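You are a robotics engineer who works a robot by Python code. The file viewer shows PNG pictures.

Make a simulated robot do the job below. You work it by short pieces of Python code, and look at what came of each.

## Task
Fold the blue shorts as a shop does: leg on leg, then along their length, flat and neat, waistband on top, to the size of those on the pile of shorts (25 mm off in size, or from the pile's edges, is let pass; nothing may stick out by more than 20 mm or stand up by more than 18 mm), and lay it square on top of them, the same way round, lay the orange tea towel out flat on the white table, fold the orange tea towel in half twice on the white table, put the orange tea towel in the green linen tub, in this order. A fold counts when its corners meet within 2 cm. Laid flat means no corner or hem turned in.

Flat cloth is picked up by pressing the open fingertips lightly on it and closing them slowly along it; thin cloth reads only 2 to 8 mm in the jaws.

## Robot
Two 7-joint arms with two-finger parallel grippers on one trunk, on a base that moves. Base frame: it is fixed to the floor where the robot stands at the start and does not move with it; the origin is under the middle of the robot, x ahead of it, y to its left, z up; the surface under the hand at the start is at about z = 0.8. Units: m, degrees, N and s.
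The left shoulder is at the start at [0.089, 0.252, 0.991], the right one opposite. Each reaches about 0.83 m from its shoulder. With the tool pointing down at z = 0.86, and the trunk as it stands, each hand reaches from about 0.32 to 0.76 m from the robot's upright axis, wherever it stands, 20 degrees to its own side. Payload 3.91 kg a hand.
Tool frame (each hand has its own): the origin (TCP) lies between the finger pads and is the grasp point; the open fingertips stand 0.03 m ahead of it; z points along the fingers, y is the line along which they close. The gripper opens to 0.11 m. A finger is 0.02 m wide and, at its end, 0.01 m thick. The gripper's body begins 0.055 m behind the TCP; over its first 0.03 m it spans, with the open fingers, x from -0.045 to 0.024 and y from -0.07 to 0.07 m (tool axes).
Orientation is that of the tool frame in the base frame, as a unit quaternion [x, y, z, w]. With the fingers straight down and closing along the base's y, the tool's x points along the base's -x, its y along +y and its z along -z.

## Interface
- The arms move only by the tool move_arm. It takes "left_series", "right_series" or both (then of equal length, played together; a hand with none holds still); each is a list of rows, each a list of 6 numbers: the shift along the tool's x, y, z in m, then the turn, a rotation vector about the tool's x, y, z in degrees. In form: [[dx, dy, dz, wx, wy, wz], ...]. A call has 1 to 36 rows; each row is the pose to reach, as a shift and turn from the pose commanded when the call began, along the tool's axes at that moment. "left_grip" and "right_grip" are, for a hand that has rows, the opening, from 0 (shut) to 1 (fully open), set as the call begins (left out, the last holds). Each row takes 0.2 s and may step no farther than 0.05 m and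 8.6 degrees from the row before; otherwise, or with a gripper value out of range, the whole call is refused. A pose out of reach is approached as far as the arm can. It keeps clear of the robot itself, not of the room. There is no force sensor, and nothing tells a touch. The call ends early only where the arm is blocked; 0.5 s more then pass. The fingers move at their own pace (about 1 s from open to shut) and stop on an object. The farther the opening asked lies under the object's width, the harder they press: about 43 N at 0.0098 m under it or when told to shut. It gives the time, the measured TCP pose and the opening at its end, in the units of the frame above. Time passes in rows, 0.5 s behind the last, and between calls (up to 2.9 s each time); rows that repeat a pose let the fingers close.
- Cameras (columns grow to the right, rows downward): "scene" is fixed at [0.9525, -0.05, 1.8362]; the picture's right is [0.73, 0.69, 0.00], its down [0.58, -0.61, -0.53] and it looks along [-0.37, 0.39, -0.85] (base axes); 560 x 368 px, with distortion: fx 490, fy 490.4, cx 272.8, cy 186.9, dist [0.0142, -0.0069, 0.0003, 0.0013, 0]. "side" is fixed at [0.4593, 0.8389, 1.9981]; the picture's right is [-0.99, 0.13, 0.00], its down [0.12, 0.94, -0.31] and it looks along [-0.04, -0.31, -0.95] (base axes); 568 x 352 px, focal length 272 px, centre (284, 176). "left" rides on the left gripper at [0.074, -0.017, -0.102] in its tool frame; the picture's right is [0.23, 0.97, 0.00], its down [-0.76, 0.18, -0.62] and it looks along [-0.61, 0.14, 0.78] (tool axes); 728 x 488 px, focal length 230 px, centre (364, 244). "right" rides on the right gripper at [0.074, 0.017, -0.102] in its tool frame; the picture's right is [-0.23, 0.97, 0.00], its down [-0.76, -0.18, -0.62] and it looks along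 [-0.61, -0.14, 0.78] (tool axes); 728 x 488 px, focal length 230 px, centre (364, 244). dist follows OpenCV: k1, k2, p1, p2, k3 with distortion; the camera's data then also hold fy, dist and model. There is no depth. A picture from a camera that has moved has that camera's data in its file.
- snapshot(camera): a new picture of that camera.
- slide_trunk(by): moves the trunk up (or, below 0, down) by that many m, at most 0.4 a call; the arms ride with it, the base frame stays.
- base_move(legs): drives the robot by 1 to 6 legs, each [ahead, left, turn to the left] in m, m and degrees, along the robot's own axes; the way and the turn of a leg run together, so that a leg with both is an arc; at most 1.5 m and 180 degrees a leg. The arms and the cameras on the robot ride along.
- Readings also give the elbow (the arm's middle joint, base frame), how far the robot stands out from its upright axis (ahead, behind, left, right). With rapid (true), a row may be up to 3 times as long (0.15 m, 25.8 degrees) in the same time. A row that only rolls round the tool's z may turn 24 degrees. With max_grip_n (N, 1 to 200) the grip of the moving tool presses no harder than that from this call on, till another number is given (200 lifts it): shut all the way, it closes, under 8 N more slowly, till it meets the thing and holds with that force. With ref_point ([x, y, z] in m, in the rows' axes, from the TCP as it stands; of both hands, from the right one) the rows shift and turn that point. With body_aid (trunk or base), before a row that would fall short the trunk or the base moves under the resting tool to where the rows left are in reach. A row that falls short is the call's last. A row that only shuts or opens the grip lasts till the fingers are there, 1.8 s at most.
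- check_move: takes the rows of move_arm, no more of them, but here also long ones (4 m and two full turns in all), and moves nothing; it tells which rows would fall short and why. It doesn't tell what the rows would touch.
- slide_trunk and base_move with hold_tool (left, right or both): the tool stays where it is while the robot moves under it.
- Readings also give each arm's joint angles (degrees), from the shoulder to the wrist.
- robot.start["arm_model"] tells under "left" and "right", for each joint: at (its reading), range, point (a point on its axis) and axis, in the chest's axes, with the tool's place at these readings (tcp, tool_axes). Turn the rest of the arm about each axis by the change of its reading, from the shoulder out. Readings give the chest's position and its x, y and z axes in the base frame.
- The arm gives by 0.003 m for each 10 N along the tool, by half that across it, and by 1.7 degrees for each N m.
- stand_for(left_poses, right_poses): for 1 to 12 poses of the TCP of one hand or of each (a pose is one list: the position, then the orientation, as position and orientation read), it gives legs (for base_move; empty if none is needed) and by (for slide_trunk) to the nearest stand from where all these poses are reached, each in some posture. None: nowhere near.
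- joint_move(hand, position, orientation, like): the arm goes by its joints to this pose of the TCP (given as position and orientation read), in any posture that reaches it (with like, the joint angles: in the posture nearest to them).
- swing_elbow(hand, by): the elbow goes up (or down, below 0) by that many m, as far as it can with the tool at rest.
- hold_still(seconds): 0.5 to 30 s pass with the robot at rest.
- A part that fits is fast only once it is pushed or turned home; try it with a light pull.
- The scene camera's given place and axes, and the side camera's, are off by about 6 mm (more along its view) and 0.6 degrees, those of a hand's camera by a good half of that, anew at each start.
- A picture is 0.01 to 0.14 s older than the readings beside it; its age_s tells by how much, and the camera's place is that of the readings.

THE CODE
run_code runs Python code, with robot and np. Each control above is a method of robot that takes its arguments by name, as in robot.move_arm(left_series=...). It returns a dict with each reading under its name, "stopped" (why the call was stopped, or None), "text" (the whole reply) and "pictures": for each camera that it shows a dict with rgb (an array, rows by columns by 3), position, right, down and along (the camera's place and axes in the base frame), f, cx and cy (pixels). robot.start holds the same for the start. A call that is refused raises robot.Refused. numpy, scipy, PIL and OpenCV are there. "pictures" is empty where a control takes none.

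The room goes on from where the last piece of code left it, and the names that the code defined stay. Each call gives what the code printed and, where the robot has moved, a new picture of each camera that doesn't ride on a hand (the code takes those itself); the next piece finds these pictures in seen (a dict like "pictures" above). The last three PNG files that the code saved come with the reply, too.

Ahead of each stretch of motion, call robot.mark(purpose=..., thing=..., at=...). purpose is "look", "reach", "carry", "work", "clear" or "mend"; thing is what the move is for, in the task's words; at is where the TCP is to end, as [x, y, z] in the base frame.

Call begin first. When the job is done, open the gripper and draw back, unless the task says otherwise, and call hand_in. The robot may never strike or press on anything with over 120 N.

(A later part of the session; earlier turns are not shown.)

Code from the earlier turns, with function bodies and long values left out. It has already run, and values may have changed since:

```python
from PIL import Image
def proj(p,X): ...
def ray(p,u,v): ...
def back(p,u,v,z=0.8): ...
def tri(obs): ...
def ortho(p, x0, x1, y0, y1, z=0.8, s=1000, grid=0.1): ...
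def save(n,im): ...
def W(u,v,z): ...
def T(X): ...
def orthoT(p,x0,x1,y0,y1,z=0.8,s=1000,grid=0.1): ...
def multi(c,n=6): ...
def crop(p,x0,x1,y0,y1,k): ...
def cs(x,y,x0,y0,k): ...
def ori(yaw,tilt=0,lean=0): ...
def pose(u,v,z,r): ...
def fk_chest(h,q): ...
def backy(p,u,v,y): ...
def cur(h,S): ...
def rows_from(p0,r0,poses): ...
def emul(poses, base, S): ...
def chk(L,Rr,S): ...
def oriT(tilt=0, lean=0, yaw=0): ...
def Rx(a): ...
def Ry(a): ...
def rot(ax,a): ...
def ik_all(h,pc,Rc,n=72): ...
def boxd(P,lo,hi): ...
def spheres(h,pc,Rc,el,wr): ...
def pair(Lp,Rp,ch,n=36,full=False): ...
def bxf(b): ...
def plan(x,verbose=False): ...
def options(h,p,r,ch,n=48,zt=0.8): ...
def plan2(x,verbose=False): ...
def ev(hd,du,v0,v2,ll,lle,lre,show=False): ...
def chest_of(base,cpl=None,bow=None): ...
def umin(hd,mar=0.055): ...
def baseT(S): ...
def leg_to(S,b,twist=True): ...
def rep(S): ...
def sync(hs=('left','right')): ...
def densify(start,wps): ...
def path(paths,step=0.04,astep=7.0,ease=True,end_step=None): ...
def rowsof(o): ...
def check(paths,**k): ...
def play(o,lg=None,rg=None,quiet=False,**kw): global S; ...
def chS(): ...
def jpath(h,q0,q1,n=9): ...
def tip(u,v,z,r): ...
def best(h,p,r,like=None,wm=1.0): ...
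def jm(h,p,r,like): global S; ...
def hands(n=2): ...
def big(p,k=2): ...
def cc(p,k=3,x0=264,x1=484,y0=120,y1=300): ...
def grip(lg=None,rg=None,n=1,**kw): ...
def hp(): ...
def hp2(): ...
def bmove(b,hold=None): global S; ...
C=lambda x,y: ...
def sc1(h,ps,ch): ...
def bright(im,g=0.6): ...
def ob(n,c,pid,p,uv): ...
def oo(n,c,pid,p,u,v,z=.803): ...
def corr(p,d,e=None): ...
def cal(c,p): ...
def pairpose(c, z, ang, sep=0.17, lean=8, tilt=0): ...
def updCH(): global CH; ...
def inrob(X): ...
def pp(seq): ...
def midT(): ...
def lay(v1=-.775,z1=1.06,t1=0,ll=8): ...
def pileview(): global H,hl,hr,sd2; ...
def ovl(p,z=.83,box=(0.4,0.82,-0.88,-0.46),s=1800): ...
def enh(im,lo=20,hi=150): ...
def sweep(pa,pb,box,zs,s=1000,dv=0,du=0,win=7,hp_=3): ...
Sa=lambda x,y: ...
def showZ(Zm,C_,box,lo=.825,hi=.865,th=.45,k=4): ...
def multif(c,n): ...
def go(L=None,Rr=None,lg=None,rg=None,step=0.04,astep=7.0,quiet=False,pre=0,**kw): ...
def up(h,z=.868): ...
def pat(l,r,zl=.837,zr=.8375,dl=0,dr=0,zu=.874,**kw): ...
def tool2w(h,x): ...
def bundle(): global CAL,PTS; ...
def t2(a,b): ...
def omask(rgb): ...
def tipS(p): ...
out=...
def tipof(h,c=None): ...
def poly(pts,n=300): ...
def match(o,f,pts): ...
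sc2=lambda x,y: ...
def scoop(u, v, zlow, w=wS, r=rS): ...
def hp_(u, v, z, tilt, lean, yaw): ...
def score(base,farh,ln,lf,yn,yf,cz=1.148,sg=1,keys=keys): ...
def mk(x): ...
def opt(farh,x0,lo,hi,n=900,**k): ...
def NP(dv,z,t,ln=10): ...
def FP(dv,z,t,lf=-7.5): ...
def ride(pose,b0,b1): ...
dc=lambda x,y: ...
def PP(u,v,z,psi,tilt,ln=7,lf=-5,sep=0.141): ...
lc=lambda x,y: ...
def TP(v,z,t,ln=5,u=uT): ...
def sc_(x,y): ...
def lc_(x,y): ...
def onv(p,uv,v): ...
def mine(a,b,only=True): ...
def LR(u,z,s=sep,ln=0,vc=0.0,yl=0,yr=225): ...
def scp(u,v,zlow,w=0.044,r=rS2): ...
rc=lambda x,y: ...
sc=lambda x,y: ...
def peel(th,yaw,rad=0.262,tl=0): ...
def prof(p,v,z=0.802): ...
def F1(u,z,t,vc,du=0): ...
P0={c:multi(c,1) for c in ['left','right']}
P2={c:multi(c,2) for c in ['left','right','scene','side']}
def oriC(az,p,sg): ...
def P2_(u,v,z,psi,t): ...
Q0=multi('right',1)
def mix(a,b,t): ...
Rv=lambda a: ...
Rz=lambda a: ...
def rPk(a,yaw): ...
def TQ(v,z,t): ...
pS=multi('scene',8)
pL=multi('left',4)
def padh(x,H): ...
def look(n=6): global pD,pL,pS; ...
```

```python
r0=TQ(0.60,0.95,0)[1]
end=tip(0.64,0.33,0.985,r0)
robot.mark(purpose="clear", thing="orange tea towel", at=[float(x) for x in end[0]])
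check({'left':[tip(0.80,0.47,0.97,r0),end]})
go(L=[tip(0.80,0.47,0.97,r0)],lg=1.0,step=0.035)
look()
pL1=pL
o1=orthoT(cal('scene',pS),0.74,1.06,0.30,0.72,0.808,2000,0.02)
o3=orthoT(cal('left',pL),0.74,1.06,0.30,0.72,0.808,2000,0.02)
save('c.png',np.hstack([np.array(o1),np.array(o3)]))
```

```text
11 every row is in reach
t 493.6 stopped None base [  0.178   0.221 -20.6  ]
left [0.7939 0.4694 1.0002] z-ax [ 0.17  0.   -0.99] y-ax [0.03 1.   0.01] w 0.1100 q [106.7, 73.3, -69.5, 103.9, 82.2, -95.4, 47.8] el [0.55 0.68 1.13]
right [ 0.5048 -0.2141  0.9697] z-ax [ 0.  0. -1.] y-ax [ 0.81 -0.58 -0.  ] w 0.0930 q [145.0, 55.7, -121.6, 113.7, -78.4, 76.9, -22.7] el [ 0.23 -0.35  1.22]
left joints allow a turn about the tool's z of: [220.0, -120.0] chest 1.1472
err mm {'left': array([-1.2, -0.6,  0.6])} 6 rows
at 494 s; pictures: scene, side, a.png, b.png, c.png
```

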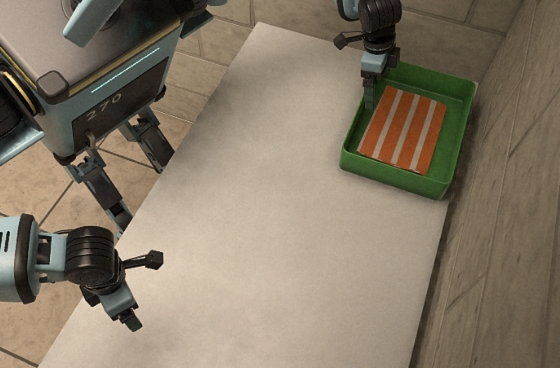

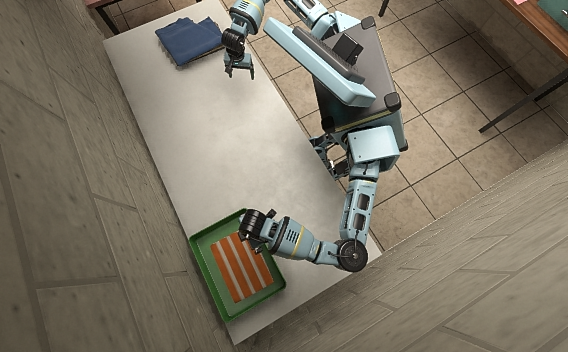

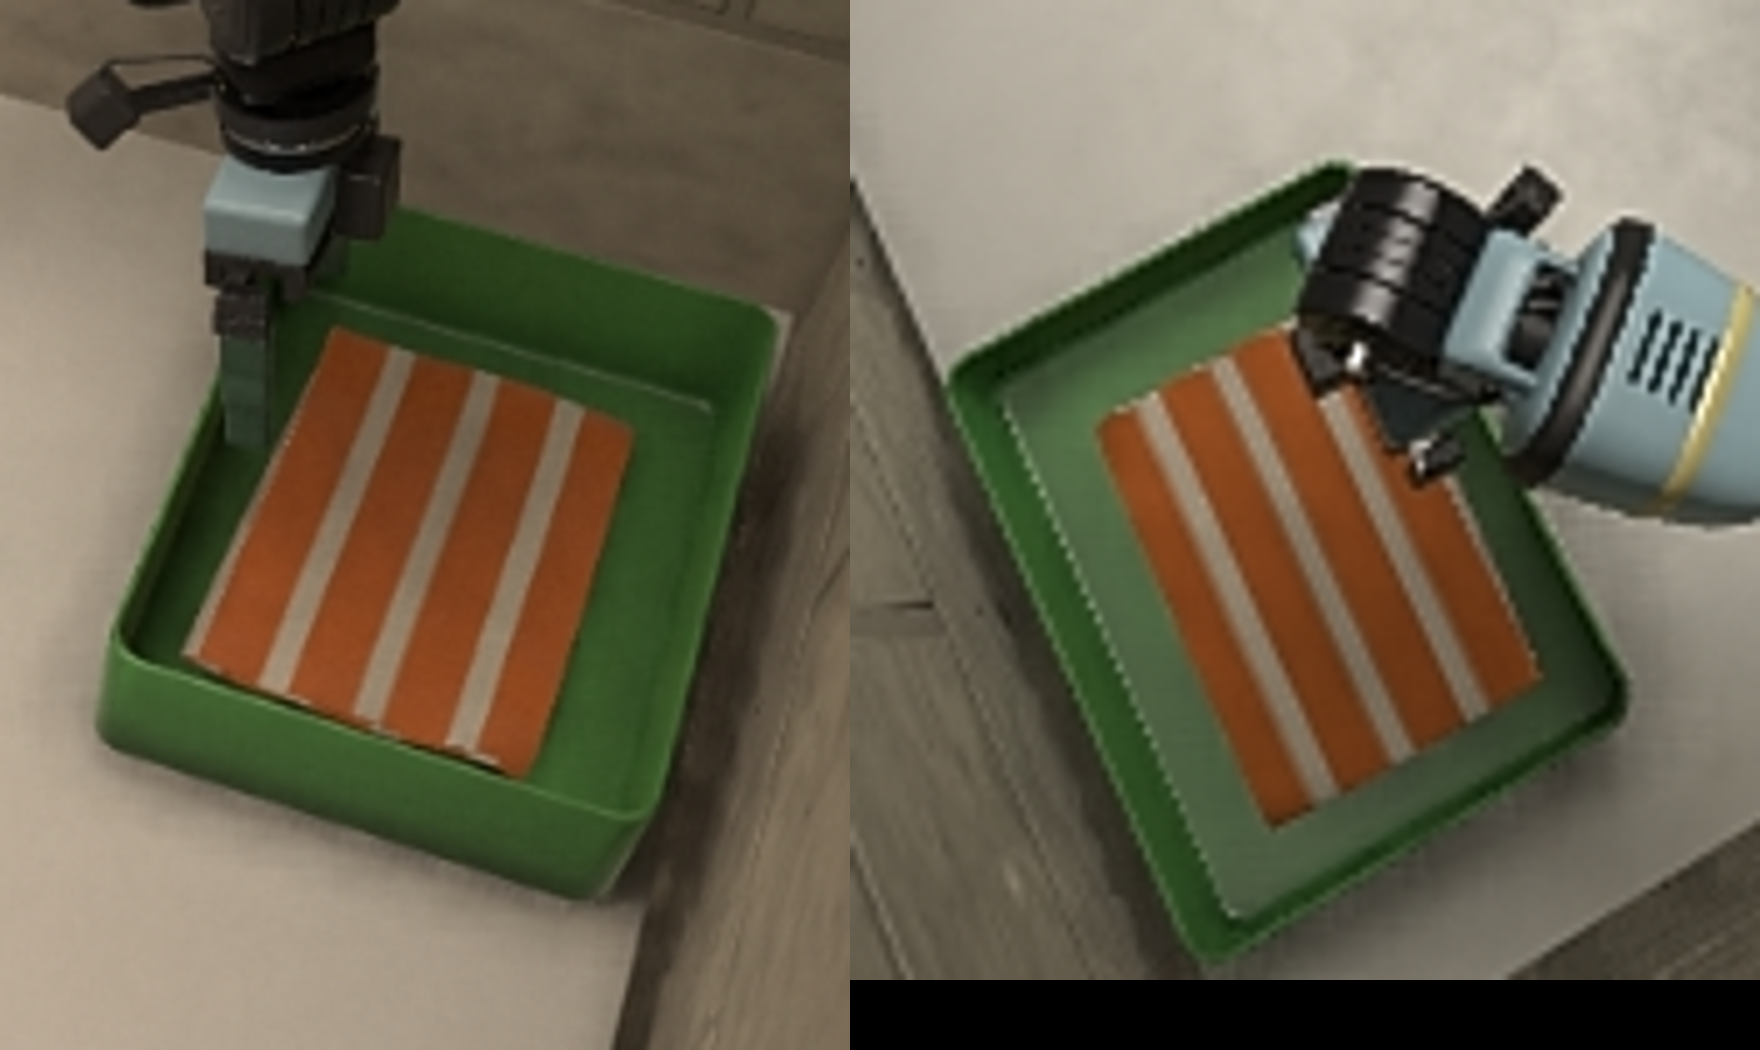

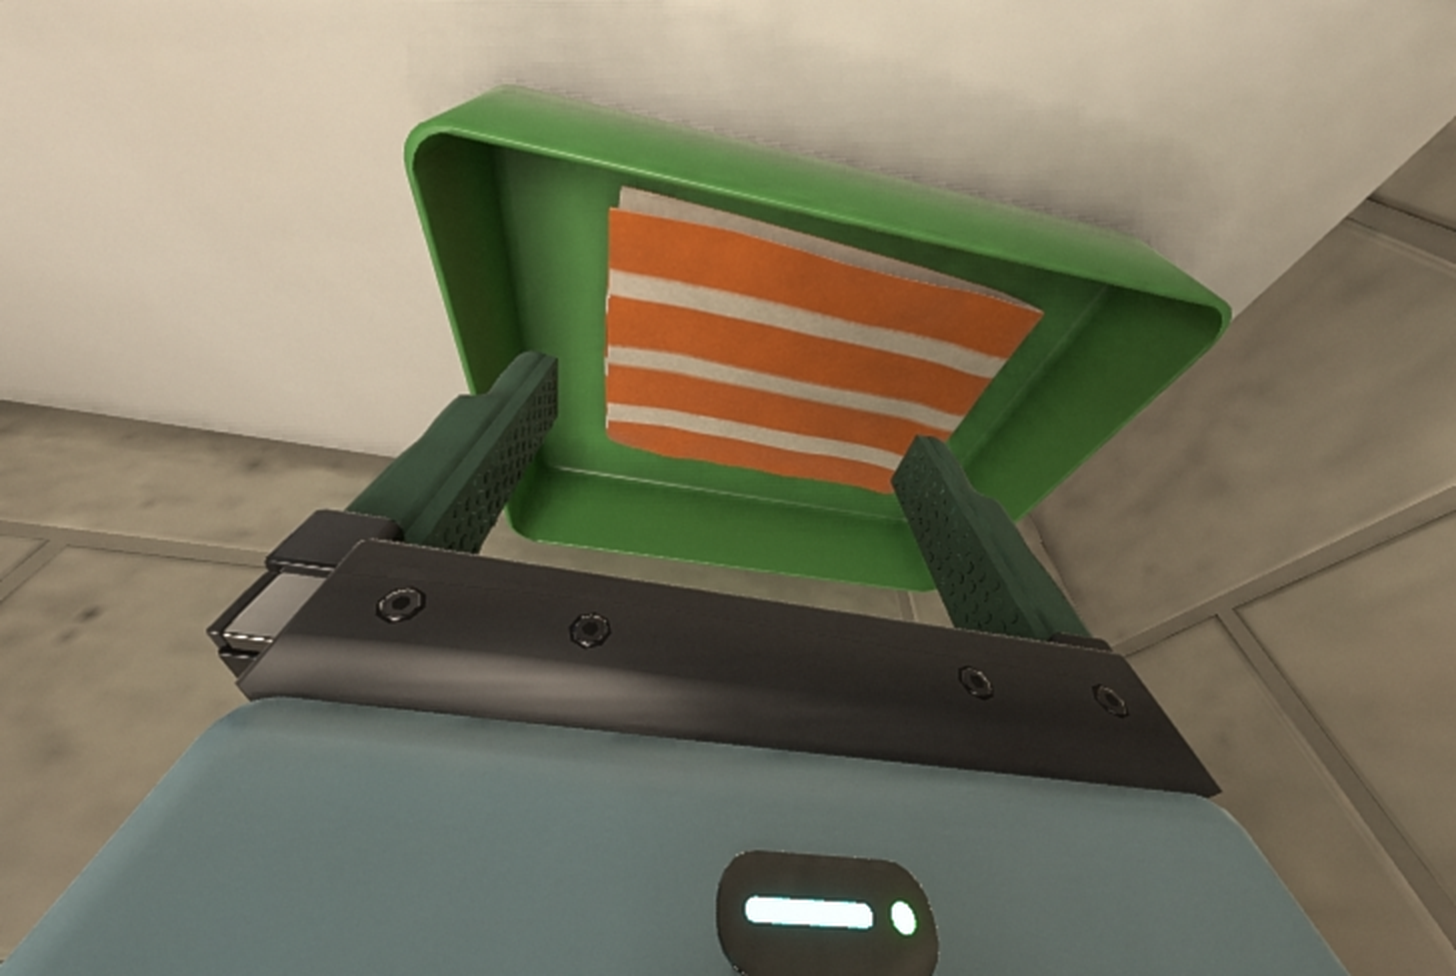

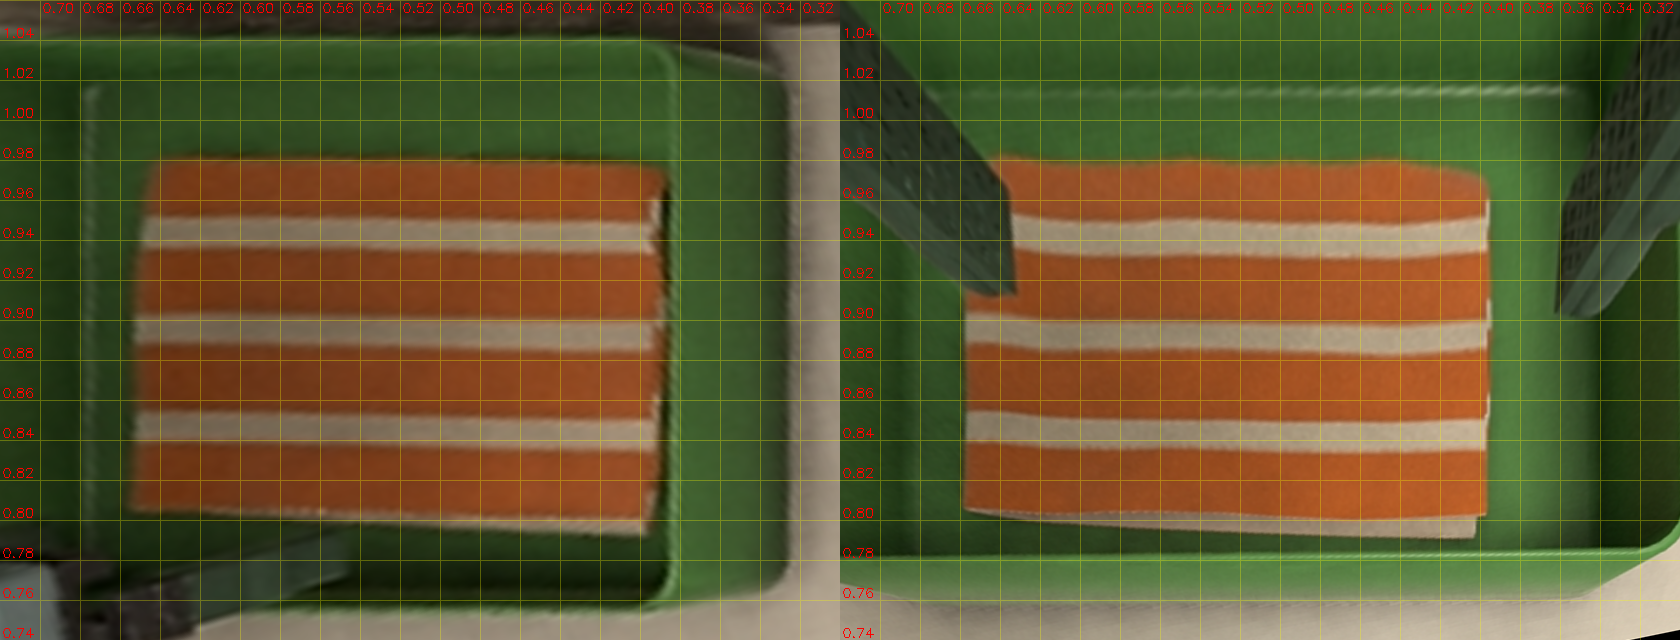

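```python
pL=multi('left',16); pS=multi('scene',24)
def enh(a,g=1.0):
    a=a.astype(float); lo,hi=np.percentile(a,0.5),np.percentile(a,99.8); return (255*np.clip((a-lo)/(hi-lo),0,1)**g).astype(np.uint8)
save('a.png',enh(crop(pL,290,535,80,255,7)))
save('b.png',enh(crop(pS,350,455,78,180,12)))
save('c.png',enh(crop(pL,295,385,85,150,18)))
```

```text
at 494 s; pictures: a.png, b.png, c.png
```

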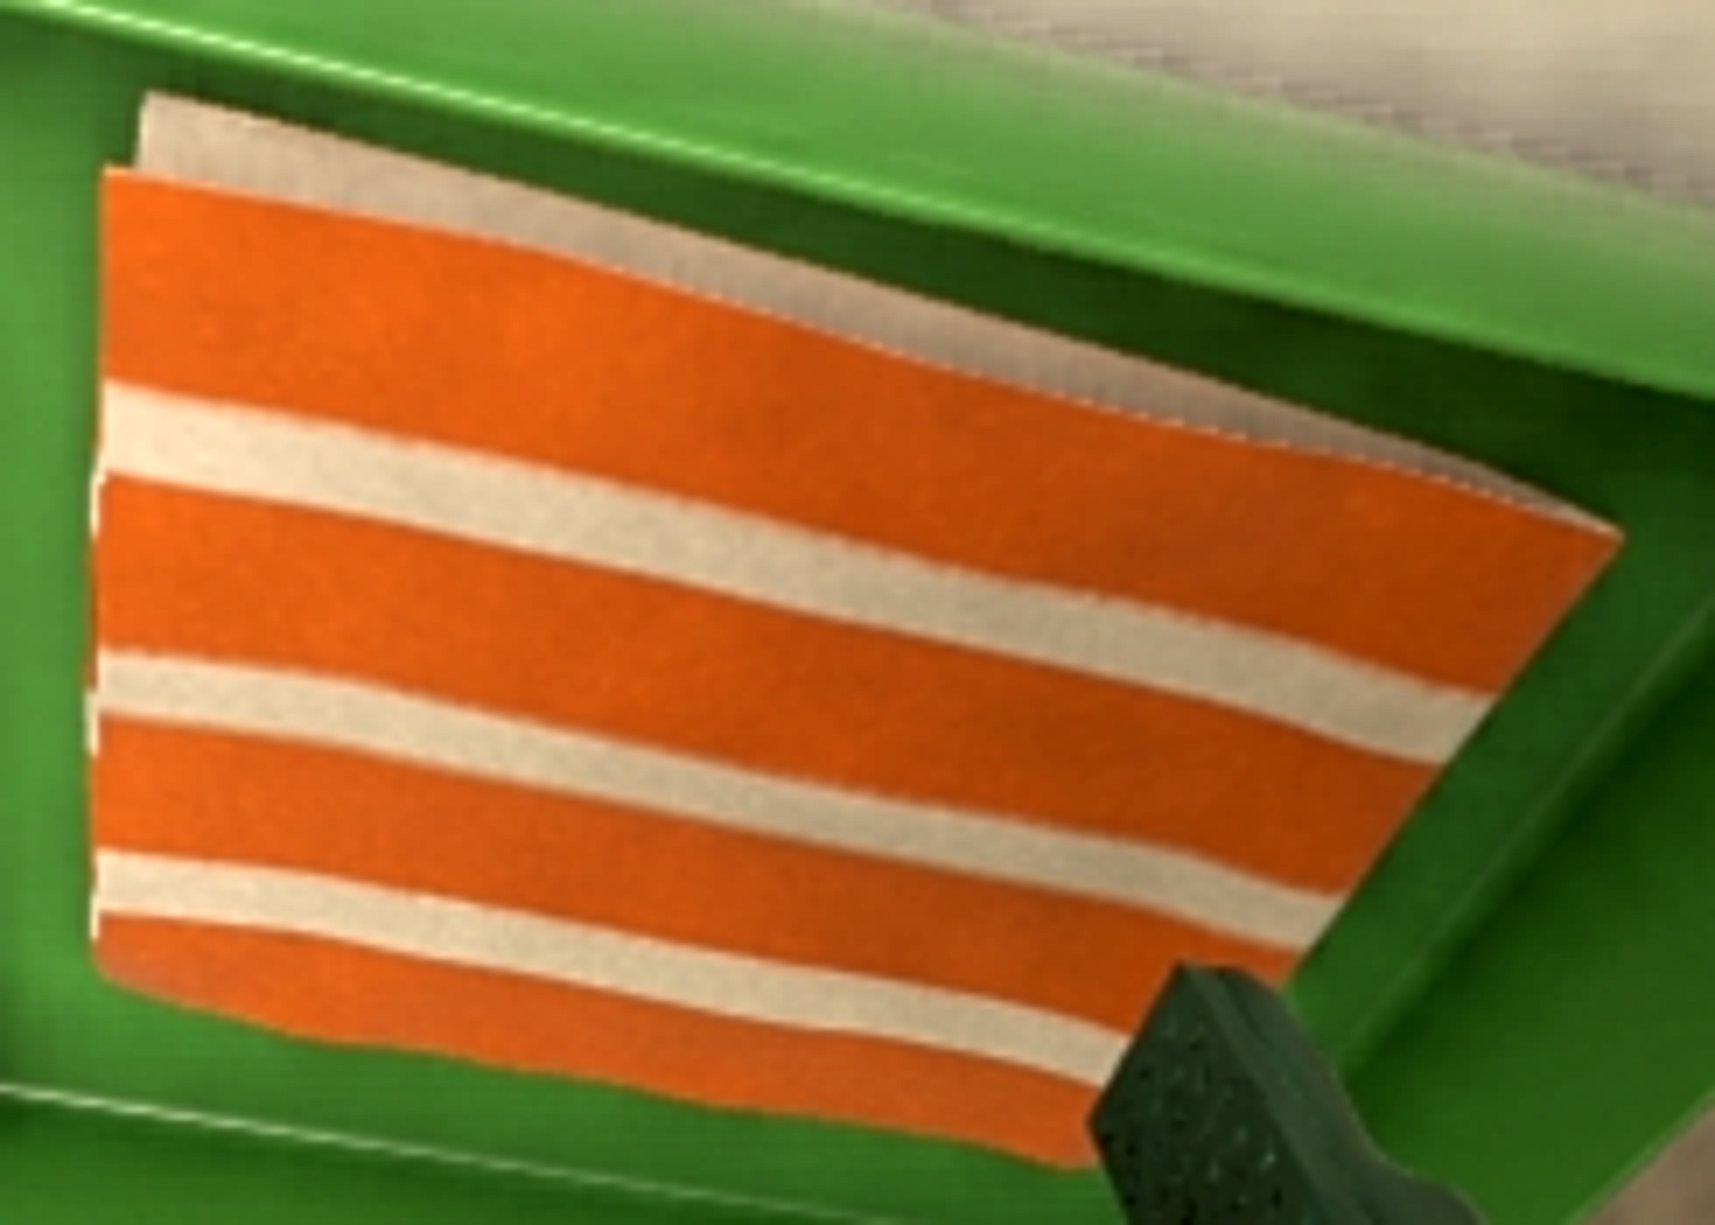

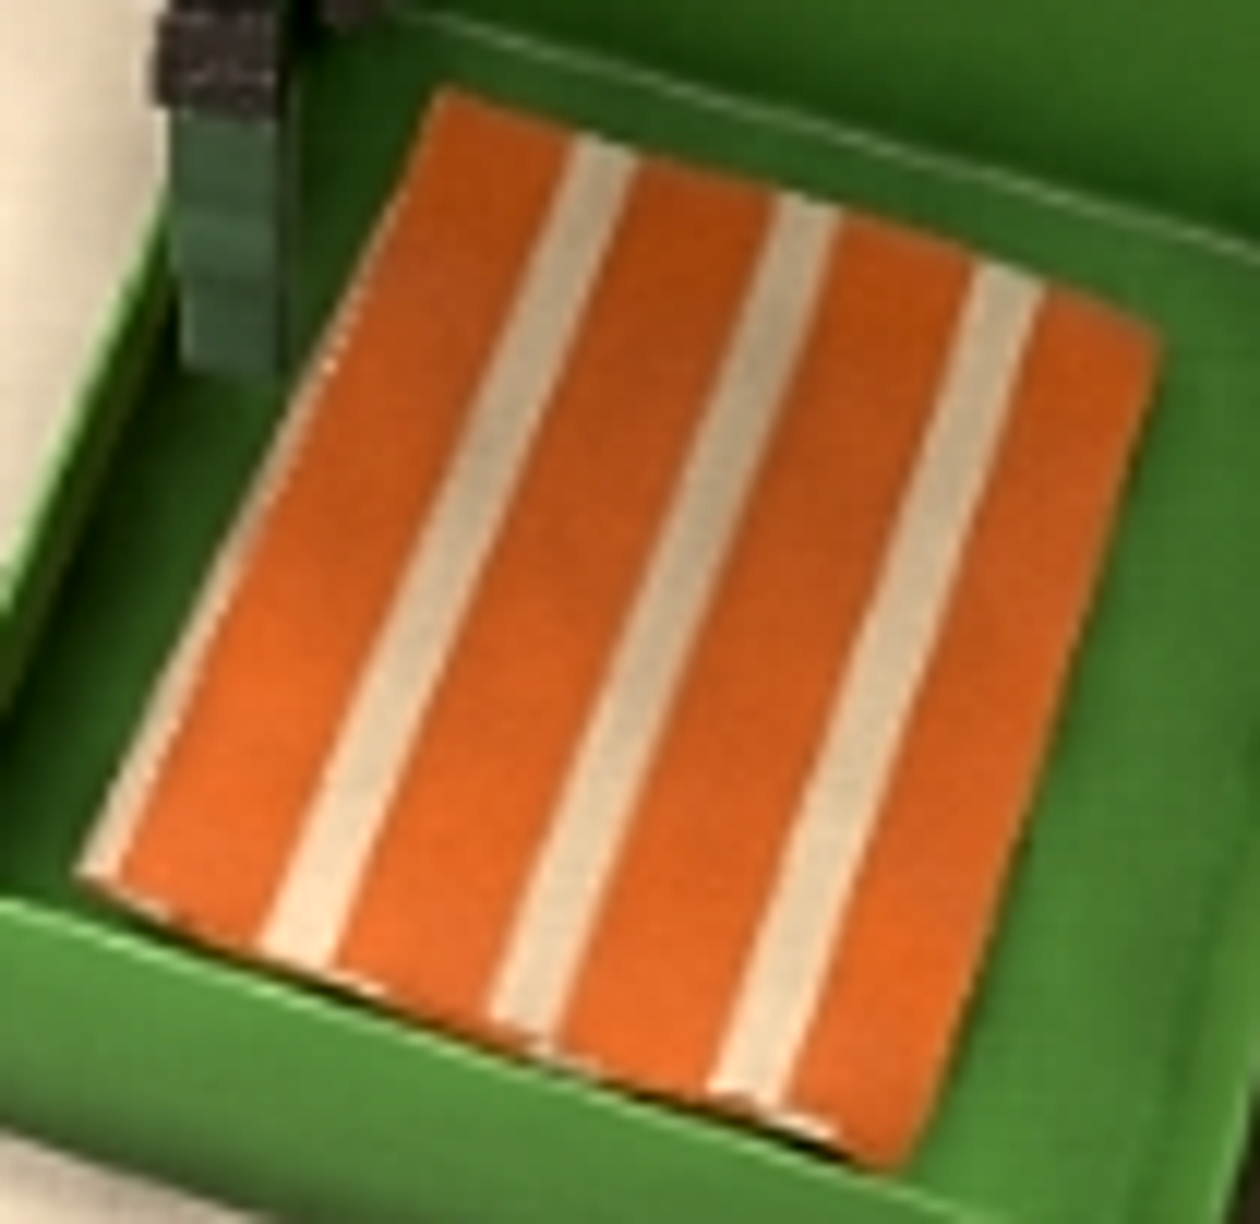

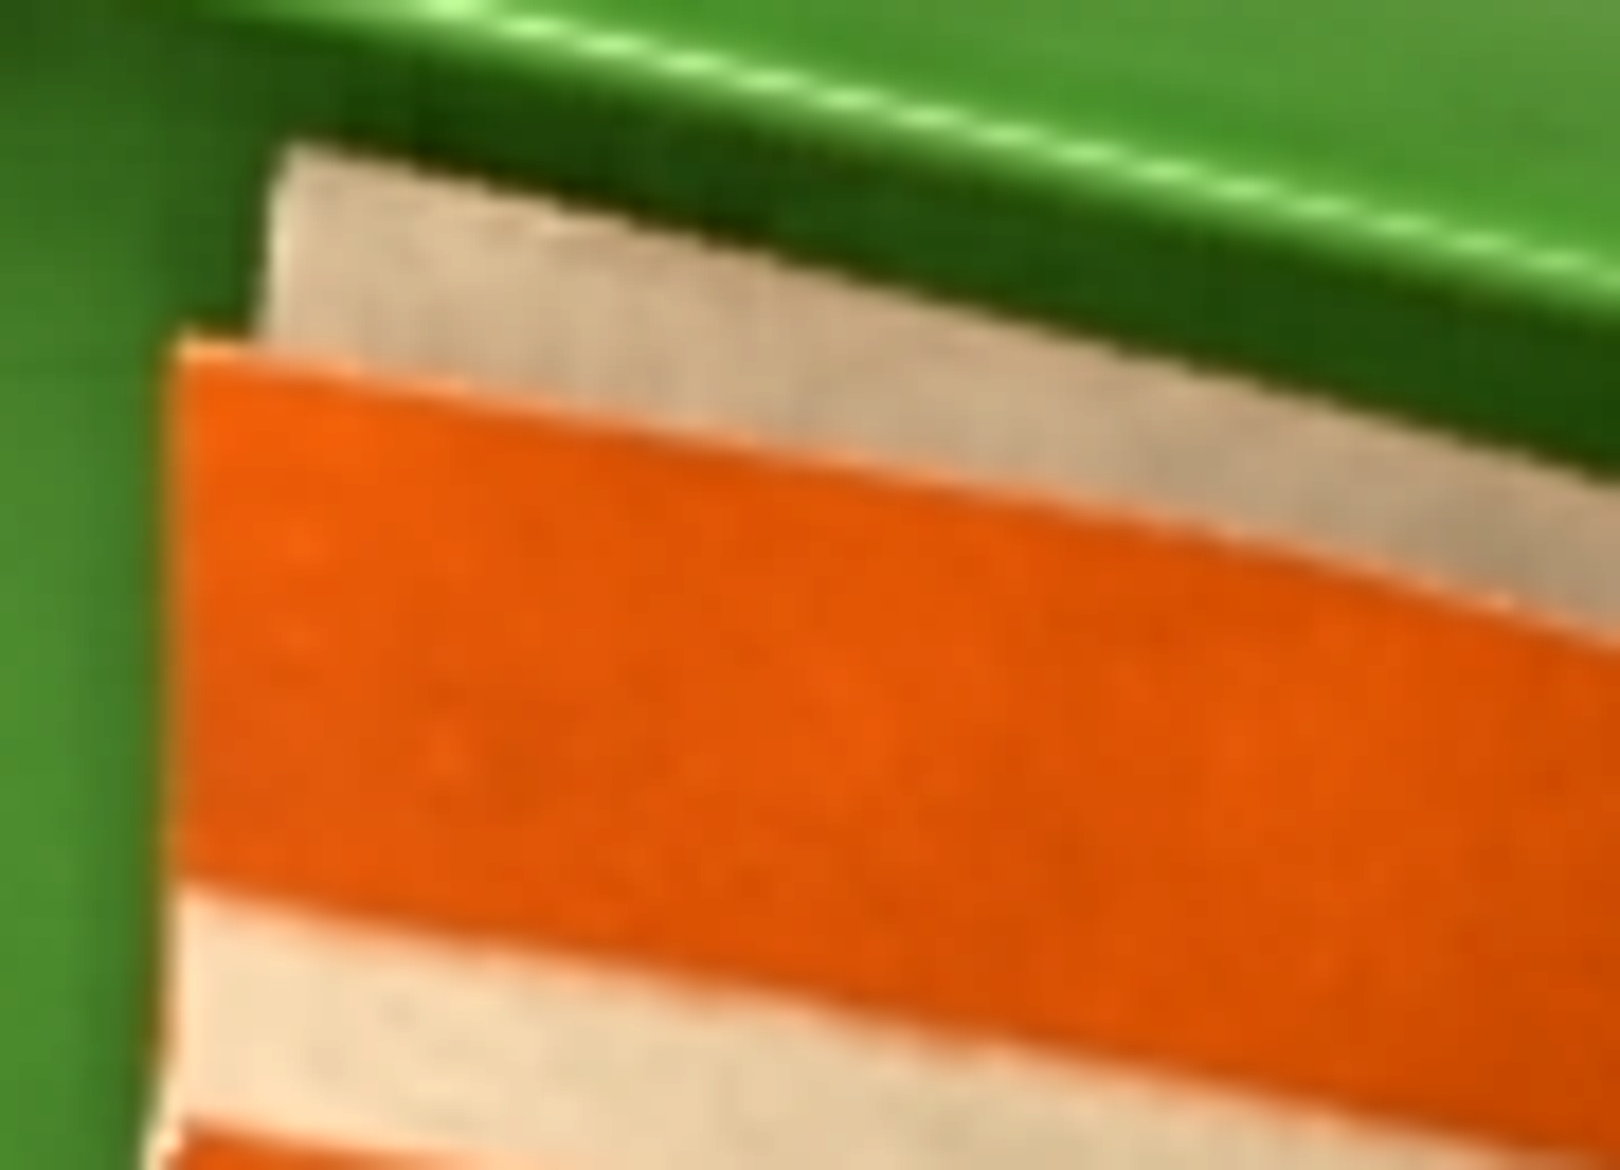

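```python
import os,glob
g=globals()
def walk(n,x,d=0):
    if isinstance(x,dict):
        if 'rgb' in x: out.append((n,x)); return
        if d<2:
            for k,v in x.items(): walk(n+'[%r]'%k,v,d+1)
    elif isinstance(x,(list,tuple)) and d<2 and len(x)<30:
        for i,v in enumerate(x): walk(n+'[%d]'%i,v,d+1)
out=[]
for k,v in list(g.items()):
    if not k.startswith('__') and k not in('g','out'): walk(k,v)
print(len(out)); print([(n,p['rgb'].shape[1]) for n,p in out])
print(os.getcwd(), sorted(glob.glob('*'))[:100])
```

```text
60
[("seen['scene']", 560), ("seen['side']", 568), ("P['scene']", 560), ("P['left']", 728), ("P['side']", 568), ('o[0][0]', 728), ('o[1][0]', 560), ("P0['left']", 728), ("P0['right']", 728), ("P1['left']", 728), ("P1['right']", 728), ("H2['left']", 728), ("H2['right']", 728), ("Q['left']", 728), ("P2['left']", 728), ("P2['right']", 728), ("P2['scene']", 560), ("P2['side']", 568), ("H3['left']", 728), ("H3['right']", 728), ("H4['left']", 728), ("H4['right']", 728), ('ps', 560), ('sd', 568), ("H5['left']", 728), ("H5['right']", 728), ('r_', 728), ('pr', 728), ('sd2', 568), ("H6['left']", 728), ("H6['right']", 728), ('hl', 728), ('hr', 728), ("H7['left']", 728), ("H7['right']", 728), ('fl', 728), ('fr', 728), ('Hpile[0]', 728), ('Hpile[1]', 728), ("H8['left']", 728), ("H8['right']", 728), ('pd_', 568), ("hh['left']", 728), ("hh['right']", 728), ("Pc['scene']", 560), ("Pc['left']", 728), ("Pc['side']", 568), ('Q1', 728), ("Q2['left']", 728), ('pd', 568), ('pl', 728), ('Ps', 560), ('Pl', 728), ('Pd', 568), ('Q0', 728), ('pS', 560), ('pD', 568), ('pL', 728), ('pR', 728), ('pL1', 728)]
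/workdir/runs/start0 ['a.png', 'b.png', 'c.png', 'l.png', 'now.json', 'pics', 'printed.txt', 'r.png', 's.png']
at 494 s; pictures: none, as the robot has not moved
```

```python
from PIL import ImageDraw
tiles=[]
for n,p in out:
    im=Image.fromarray(p['rgb']).resize((240,160)); ImageDraw.Draw(im).text((3,3),n,fill=(255,0,0)); tiles.append(np.array(im))
while len(tiles)%8: tiles.append(np.zeros_like(tiles[0]))
save('a.png',np.vstack([np.hstack(tiles[i:i+8]) for i in range(0,len(tiles),8)]))
```

```text
Traceback (most recent call last):
  File "code260", line 4, in <module>
    im=Image.fromarray(p['rgb']).resize((240,160)); ImageDraw.Draw(im).text((3,3),n,fill=(255,0,0)); tiles.append(np.array(im))
       ~~~~~~~~~~~~~~~^^^^^^^^^^
TypeError: Cannot handle this data type: (1, 1, 3), <f4
at 494 s; pictures: none, as the robot has not moved
```

```python
tiles=[]
for n,p in out:
    im=Image.fromarray(np.clip(p['rgb'],0,255).astype(np.uint8)).resize((240,160)); ImageDraw.Draw(im).text((3,3),n,fill=(255,0,0)); tiles.append(np.array(im))
while len(tiles)%8: tiles.append(np.zeros_like(tiles[0]))
save('a.png',np.vstack([np.hstack(tiles[i:i+8]) for i in range(0,len(tiles),8)]))
```

```text
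at 494 s; pictures: a.png
```

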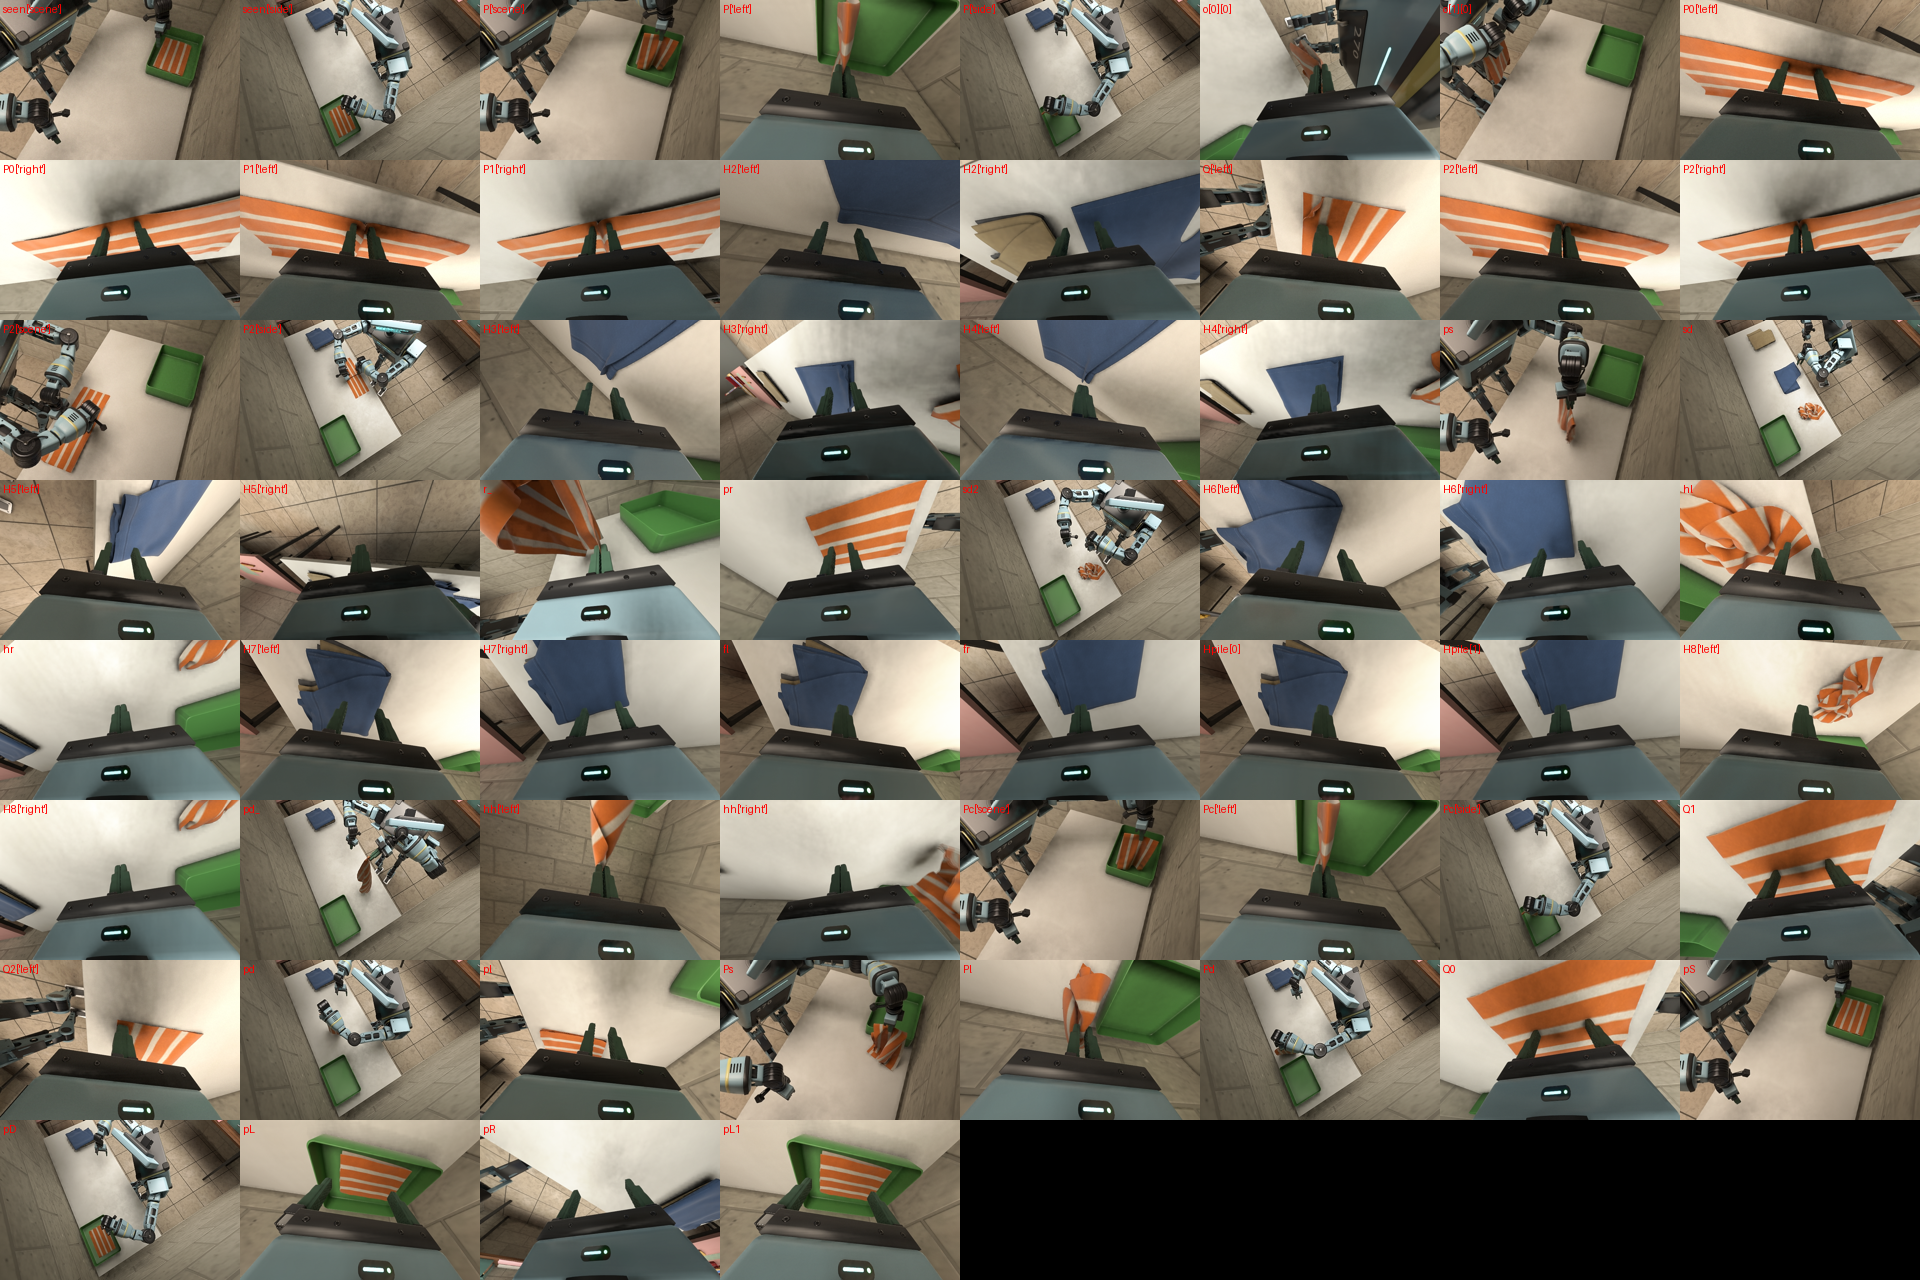

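```python
o1=orthoT(cal('scene',P2['scene']),0.40,0.80,-0.30,0.40,0.805,2200,0.02)
save('a.png',np.array(o1))
o2=orthoT(cal('left',P0['left']),0.40,0.80,-0.30,0.40,0.805,2200,0.02)
save('b.png',np.array(o2))
o3=orthoT(cal('right',Q0),0.33,0.80,-0.20,0.40,0.808,2200,0.02)
save('c.png',np.array(o3))
```

```text
at 494 s; pictures: a.png, b.png, c.png
```

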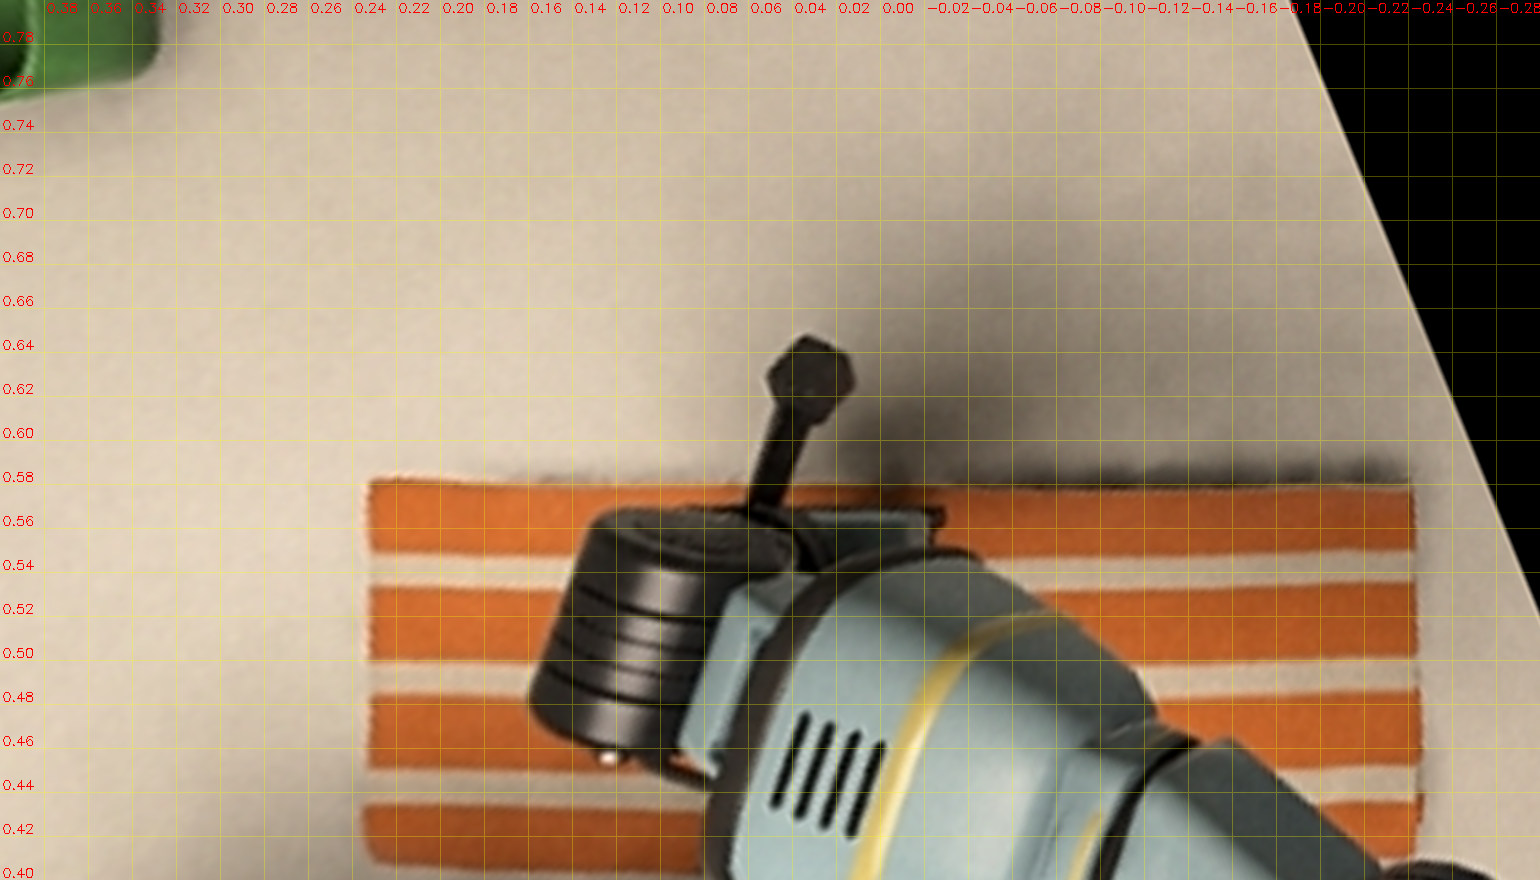

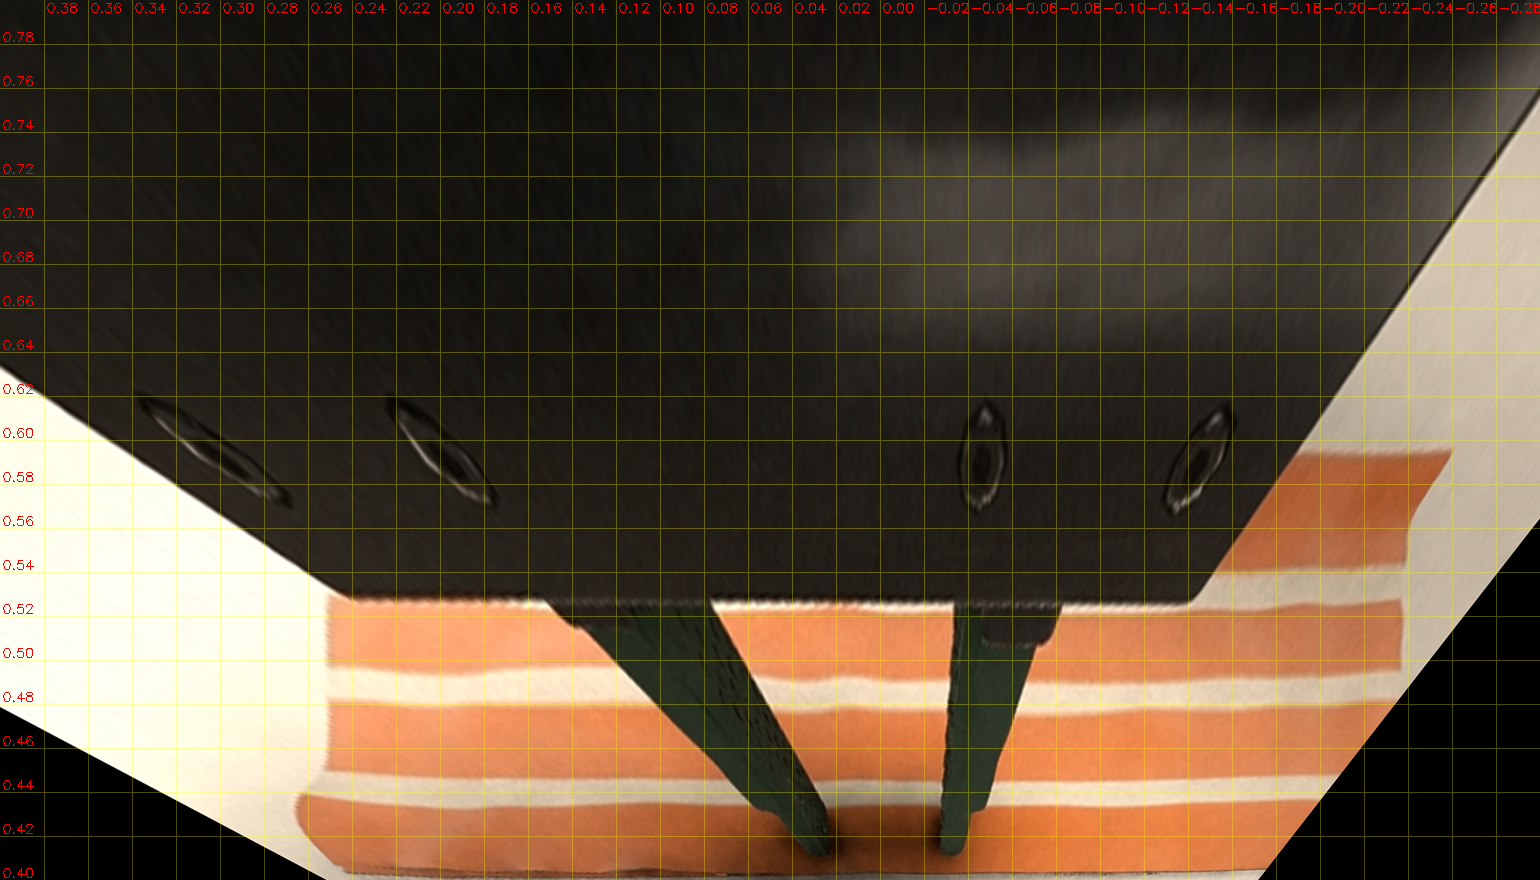

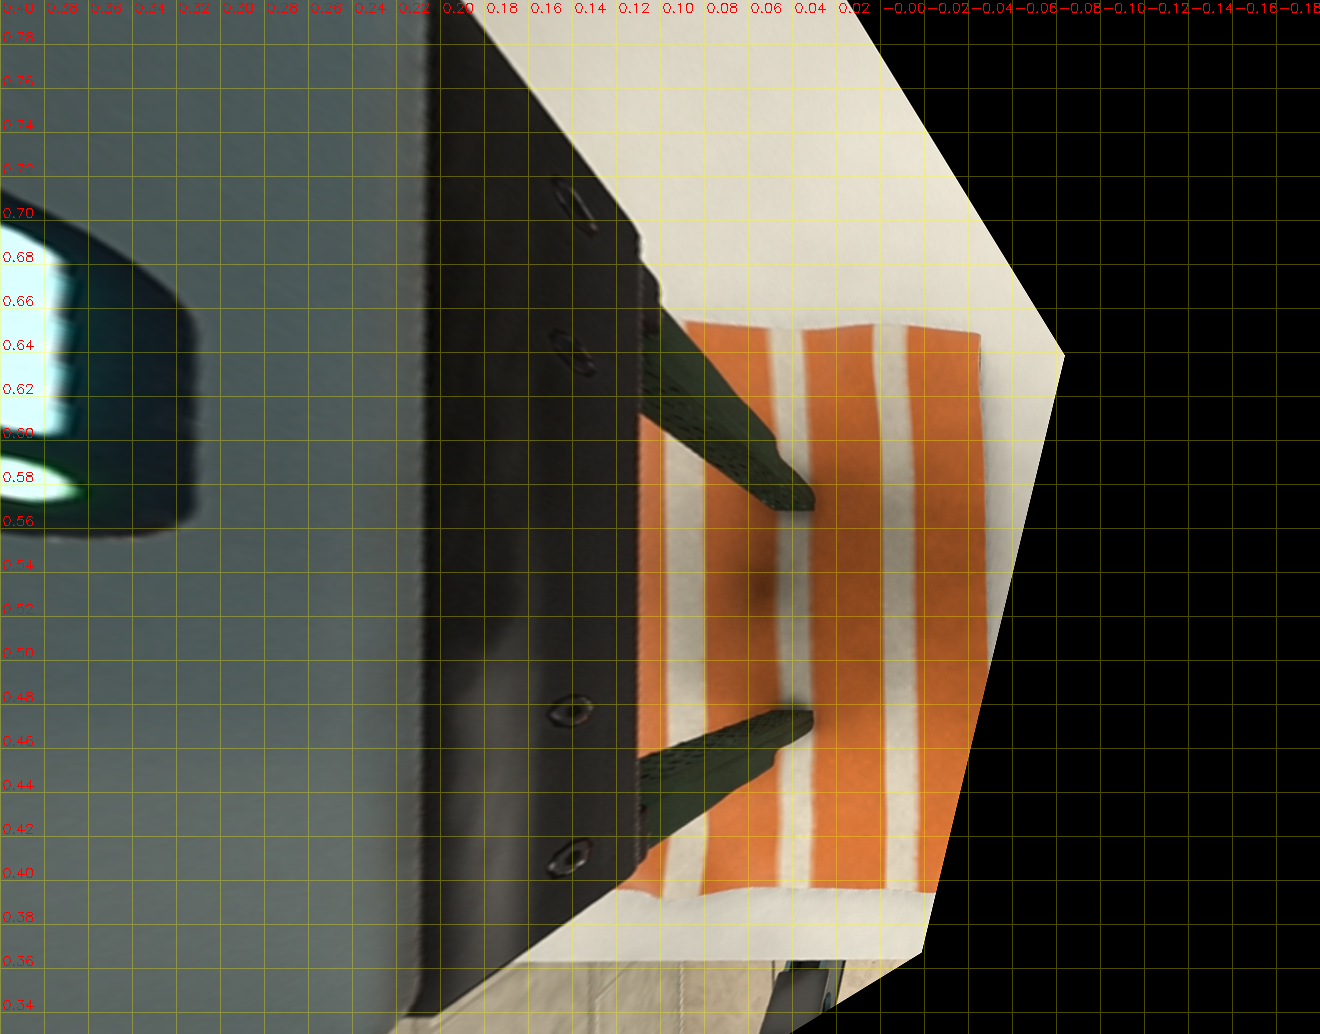

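```python
fs=sorted(glob.glob('pics/*'))
import json,re
sf=sorted([f for f in fs if f.endswith('_scene.png')],key=lambda f:int(re.findall(r'\d+',f)[0]))
ar=[]
for f in sf:
    a=np.array(Image.open(f).convert('RGB')).astype(int)
    ar.append(((a[...,0]>1.6*a[...,1])&(a[...,0]>110)).sum())
ar=np.array(ar); i=np.argsort(-ar)[:8]; print([(sf[k],ar[k]) for k in i])
q=dict(pS); q['rgb']=np.array(Image.open(sf[i[0]]).convert('RGB'))
save('a.png',np.array(orthoT(cal('scene',q),0.34,0.95,-0.35,0.40,0.803,2000,0.02)))
```

```text
[('pics/2038_scene.png', np.int64(19738)), ('pics/2050_scene.png', np.int64(19737)), ('pics/2040_scene.png', np.int64(19732)), ('pics/2039_scene.png', np.int64(19730)), ('pics/1998_scene.png', np.int64(18650)), ('pics/1996_scene.png', np.int64(18642)), ('pics/2014_scene.png', np.int64(18638)), ('pics/1997_scene.png', np.int64(18628))]
at 494 s; pictures: a.png
```

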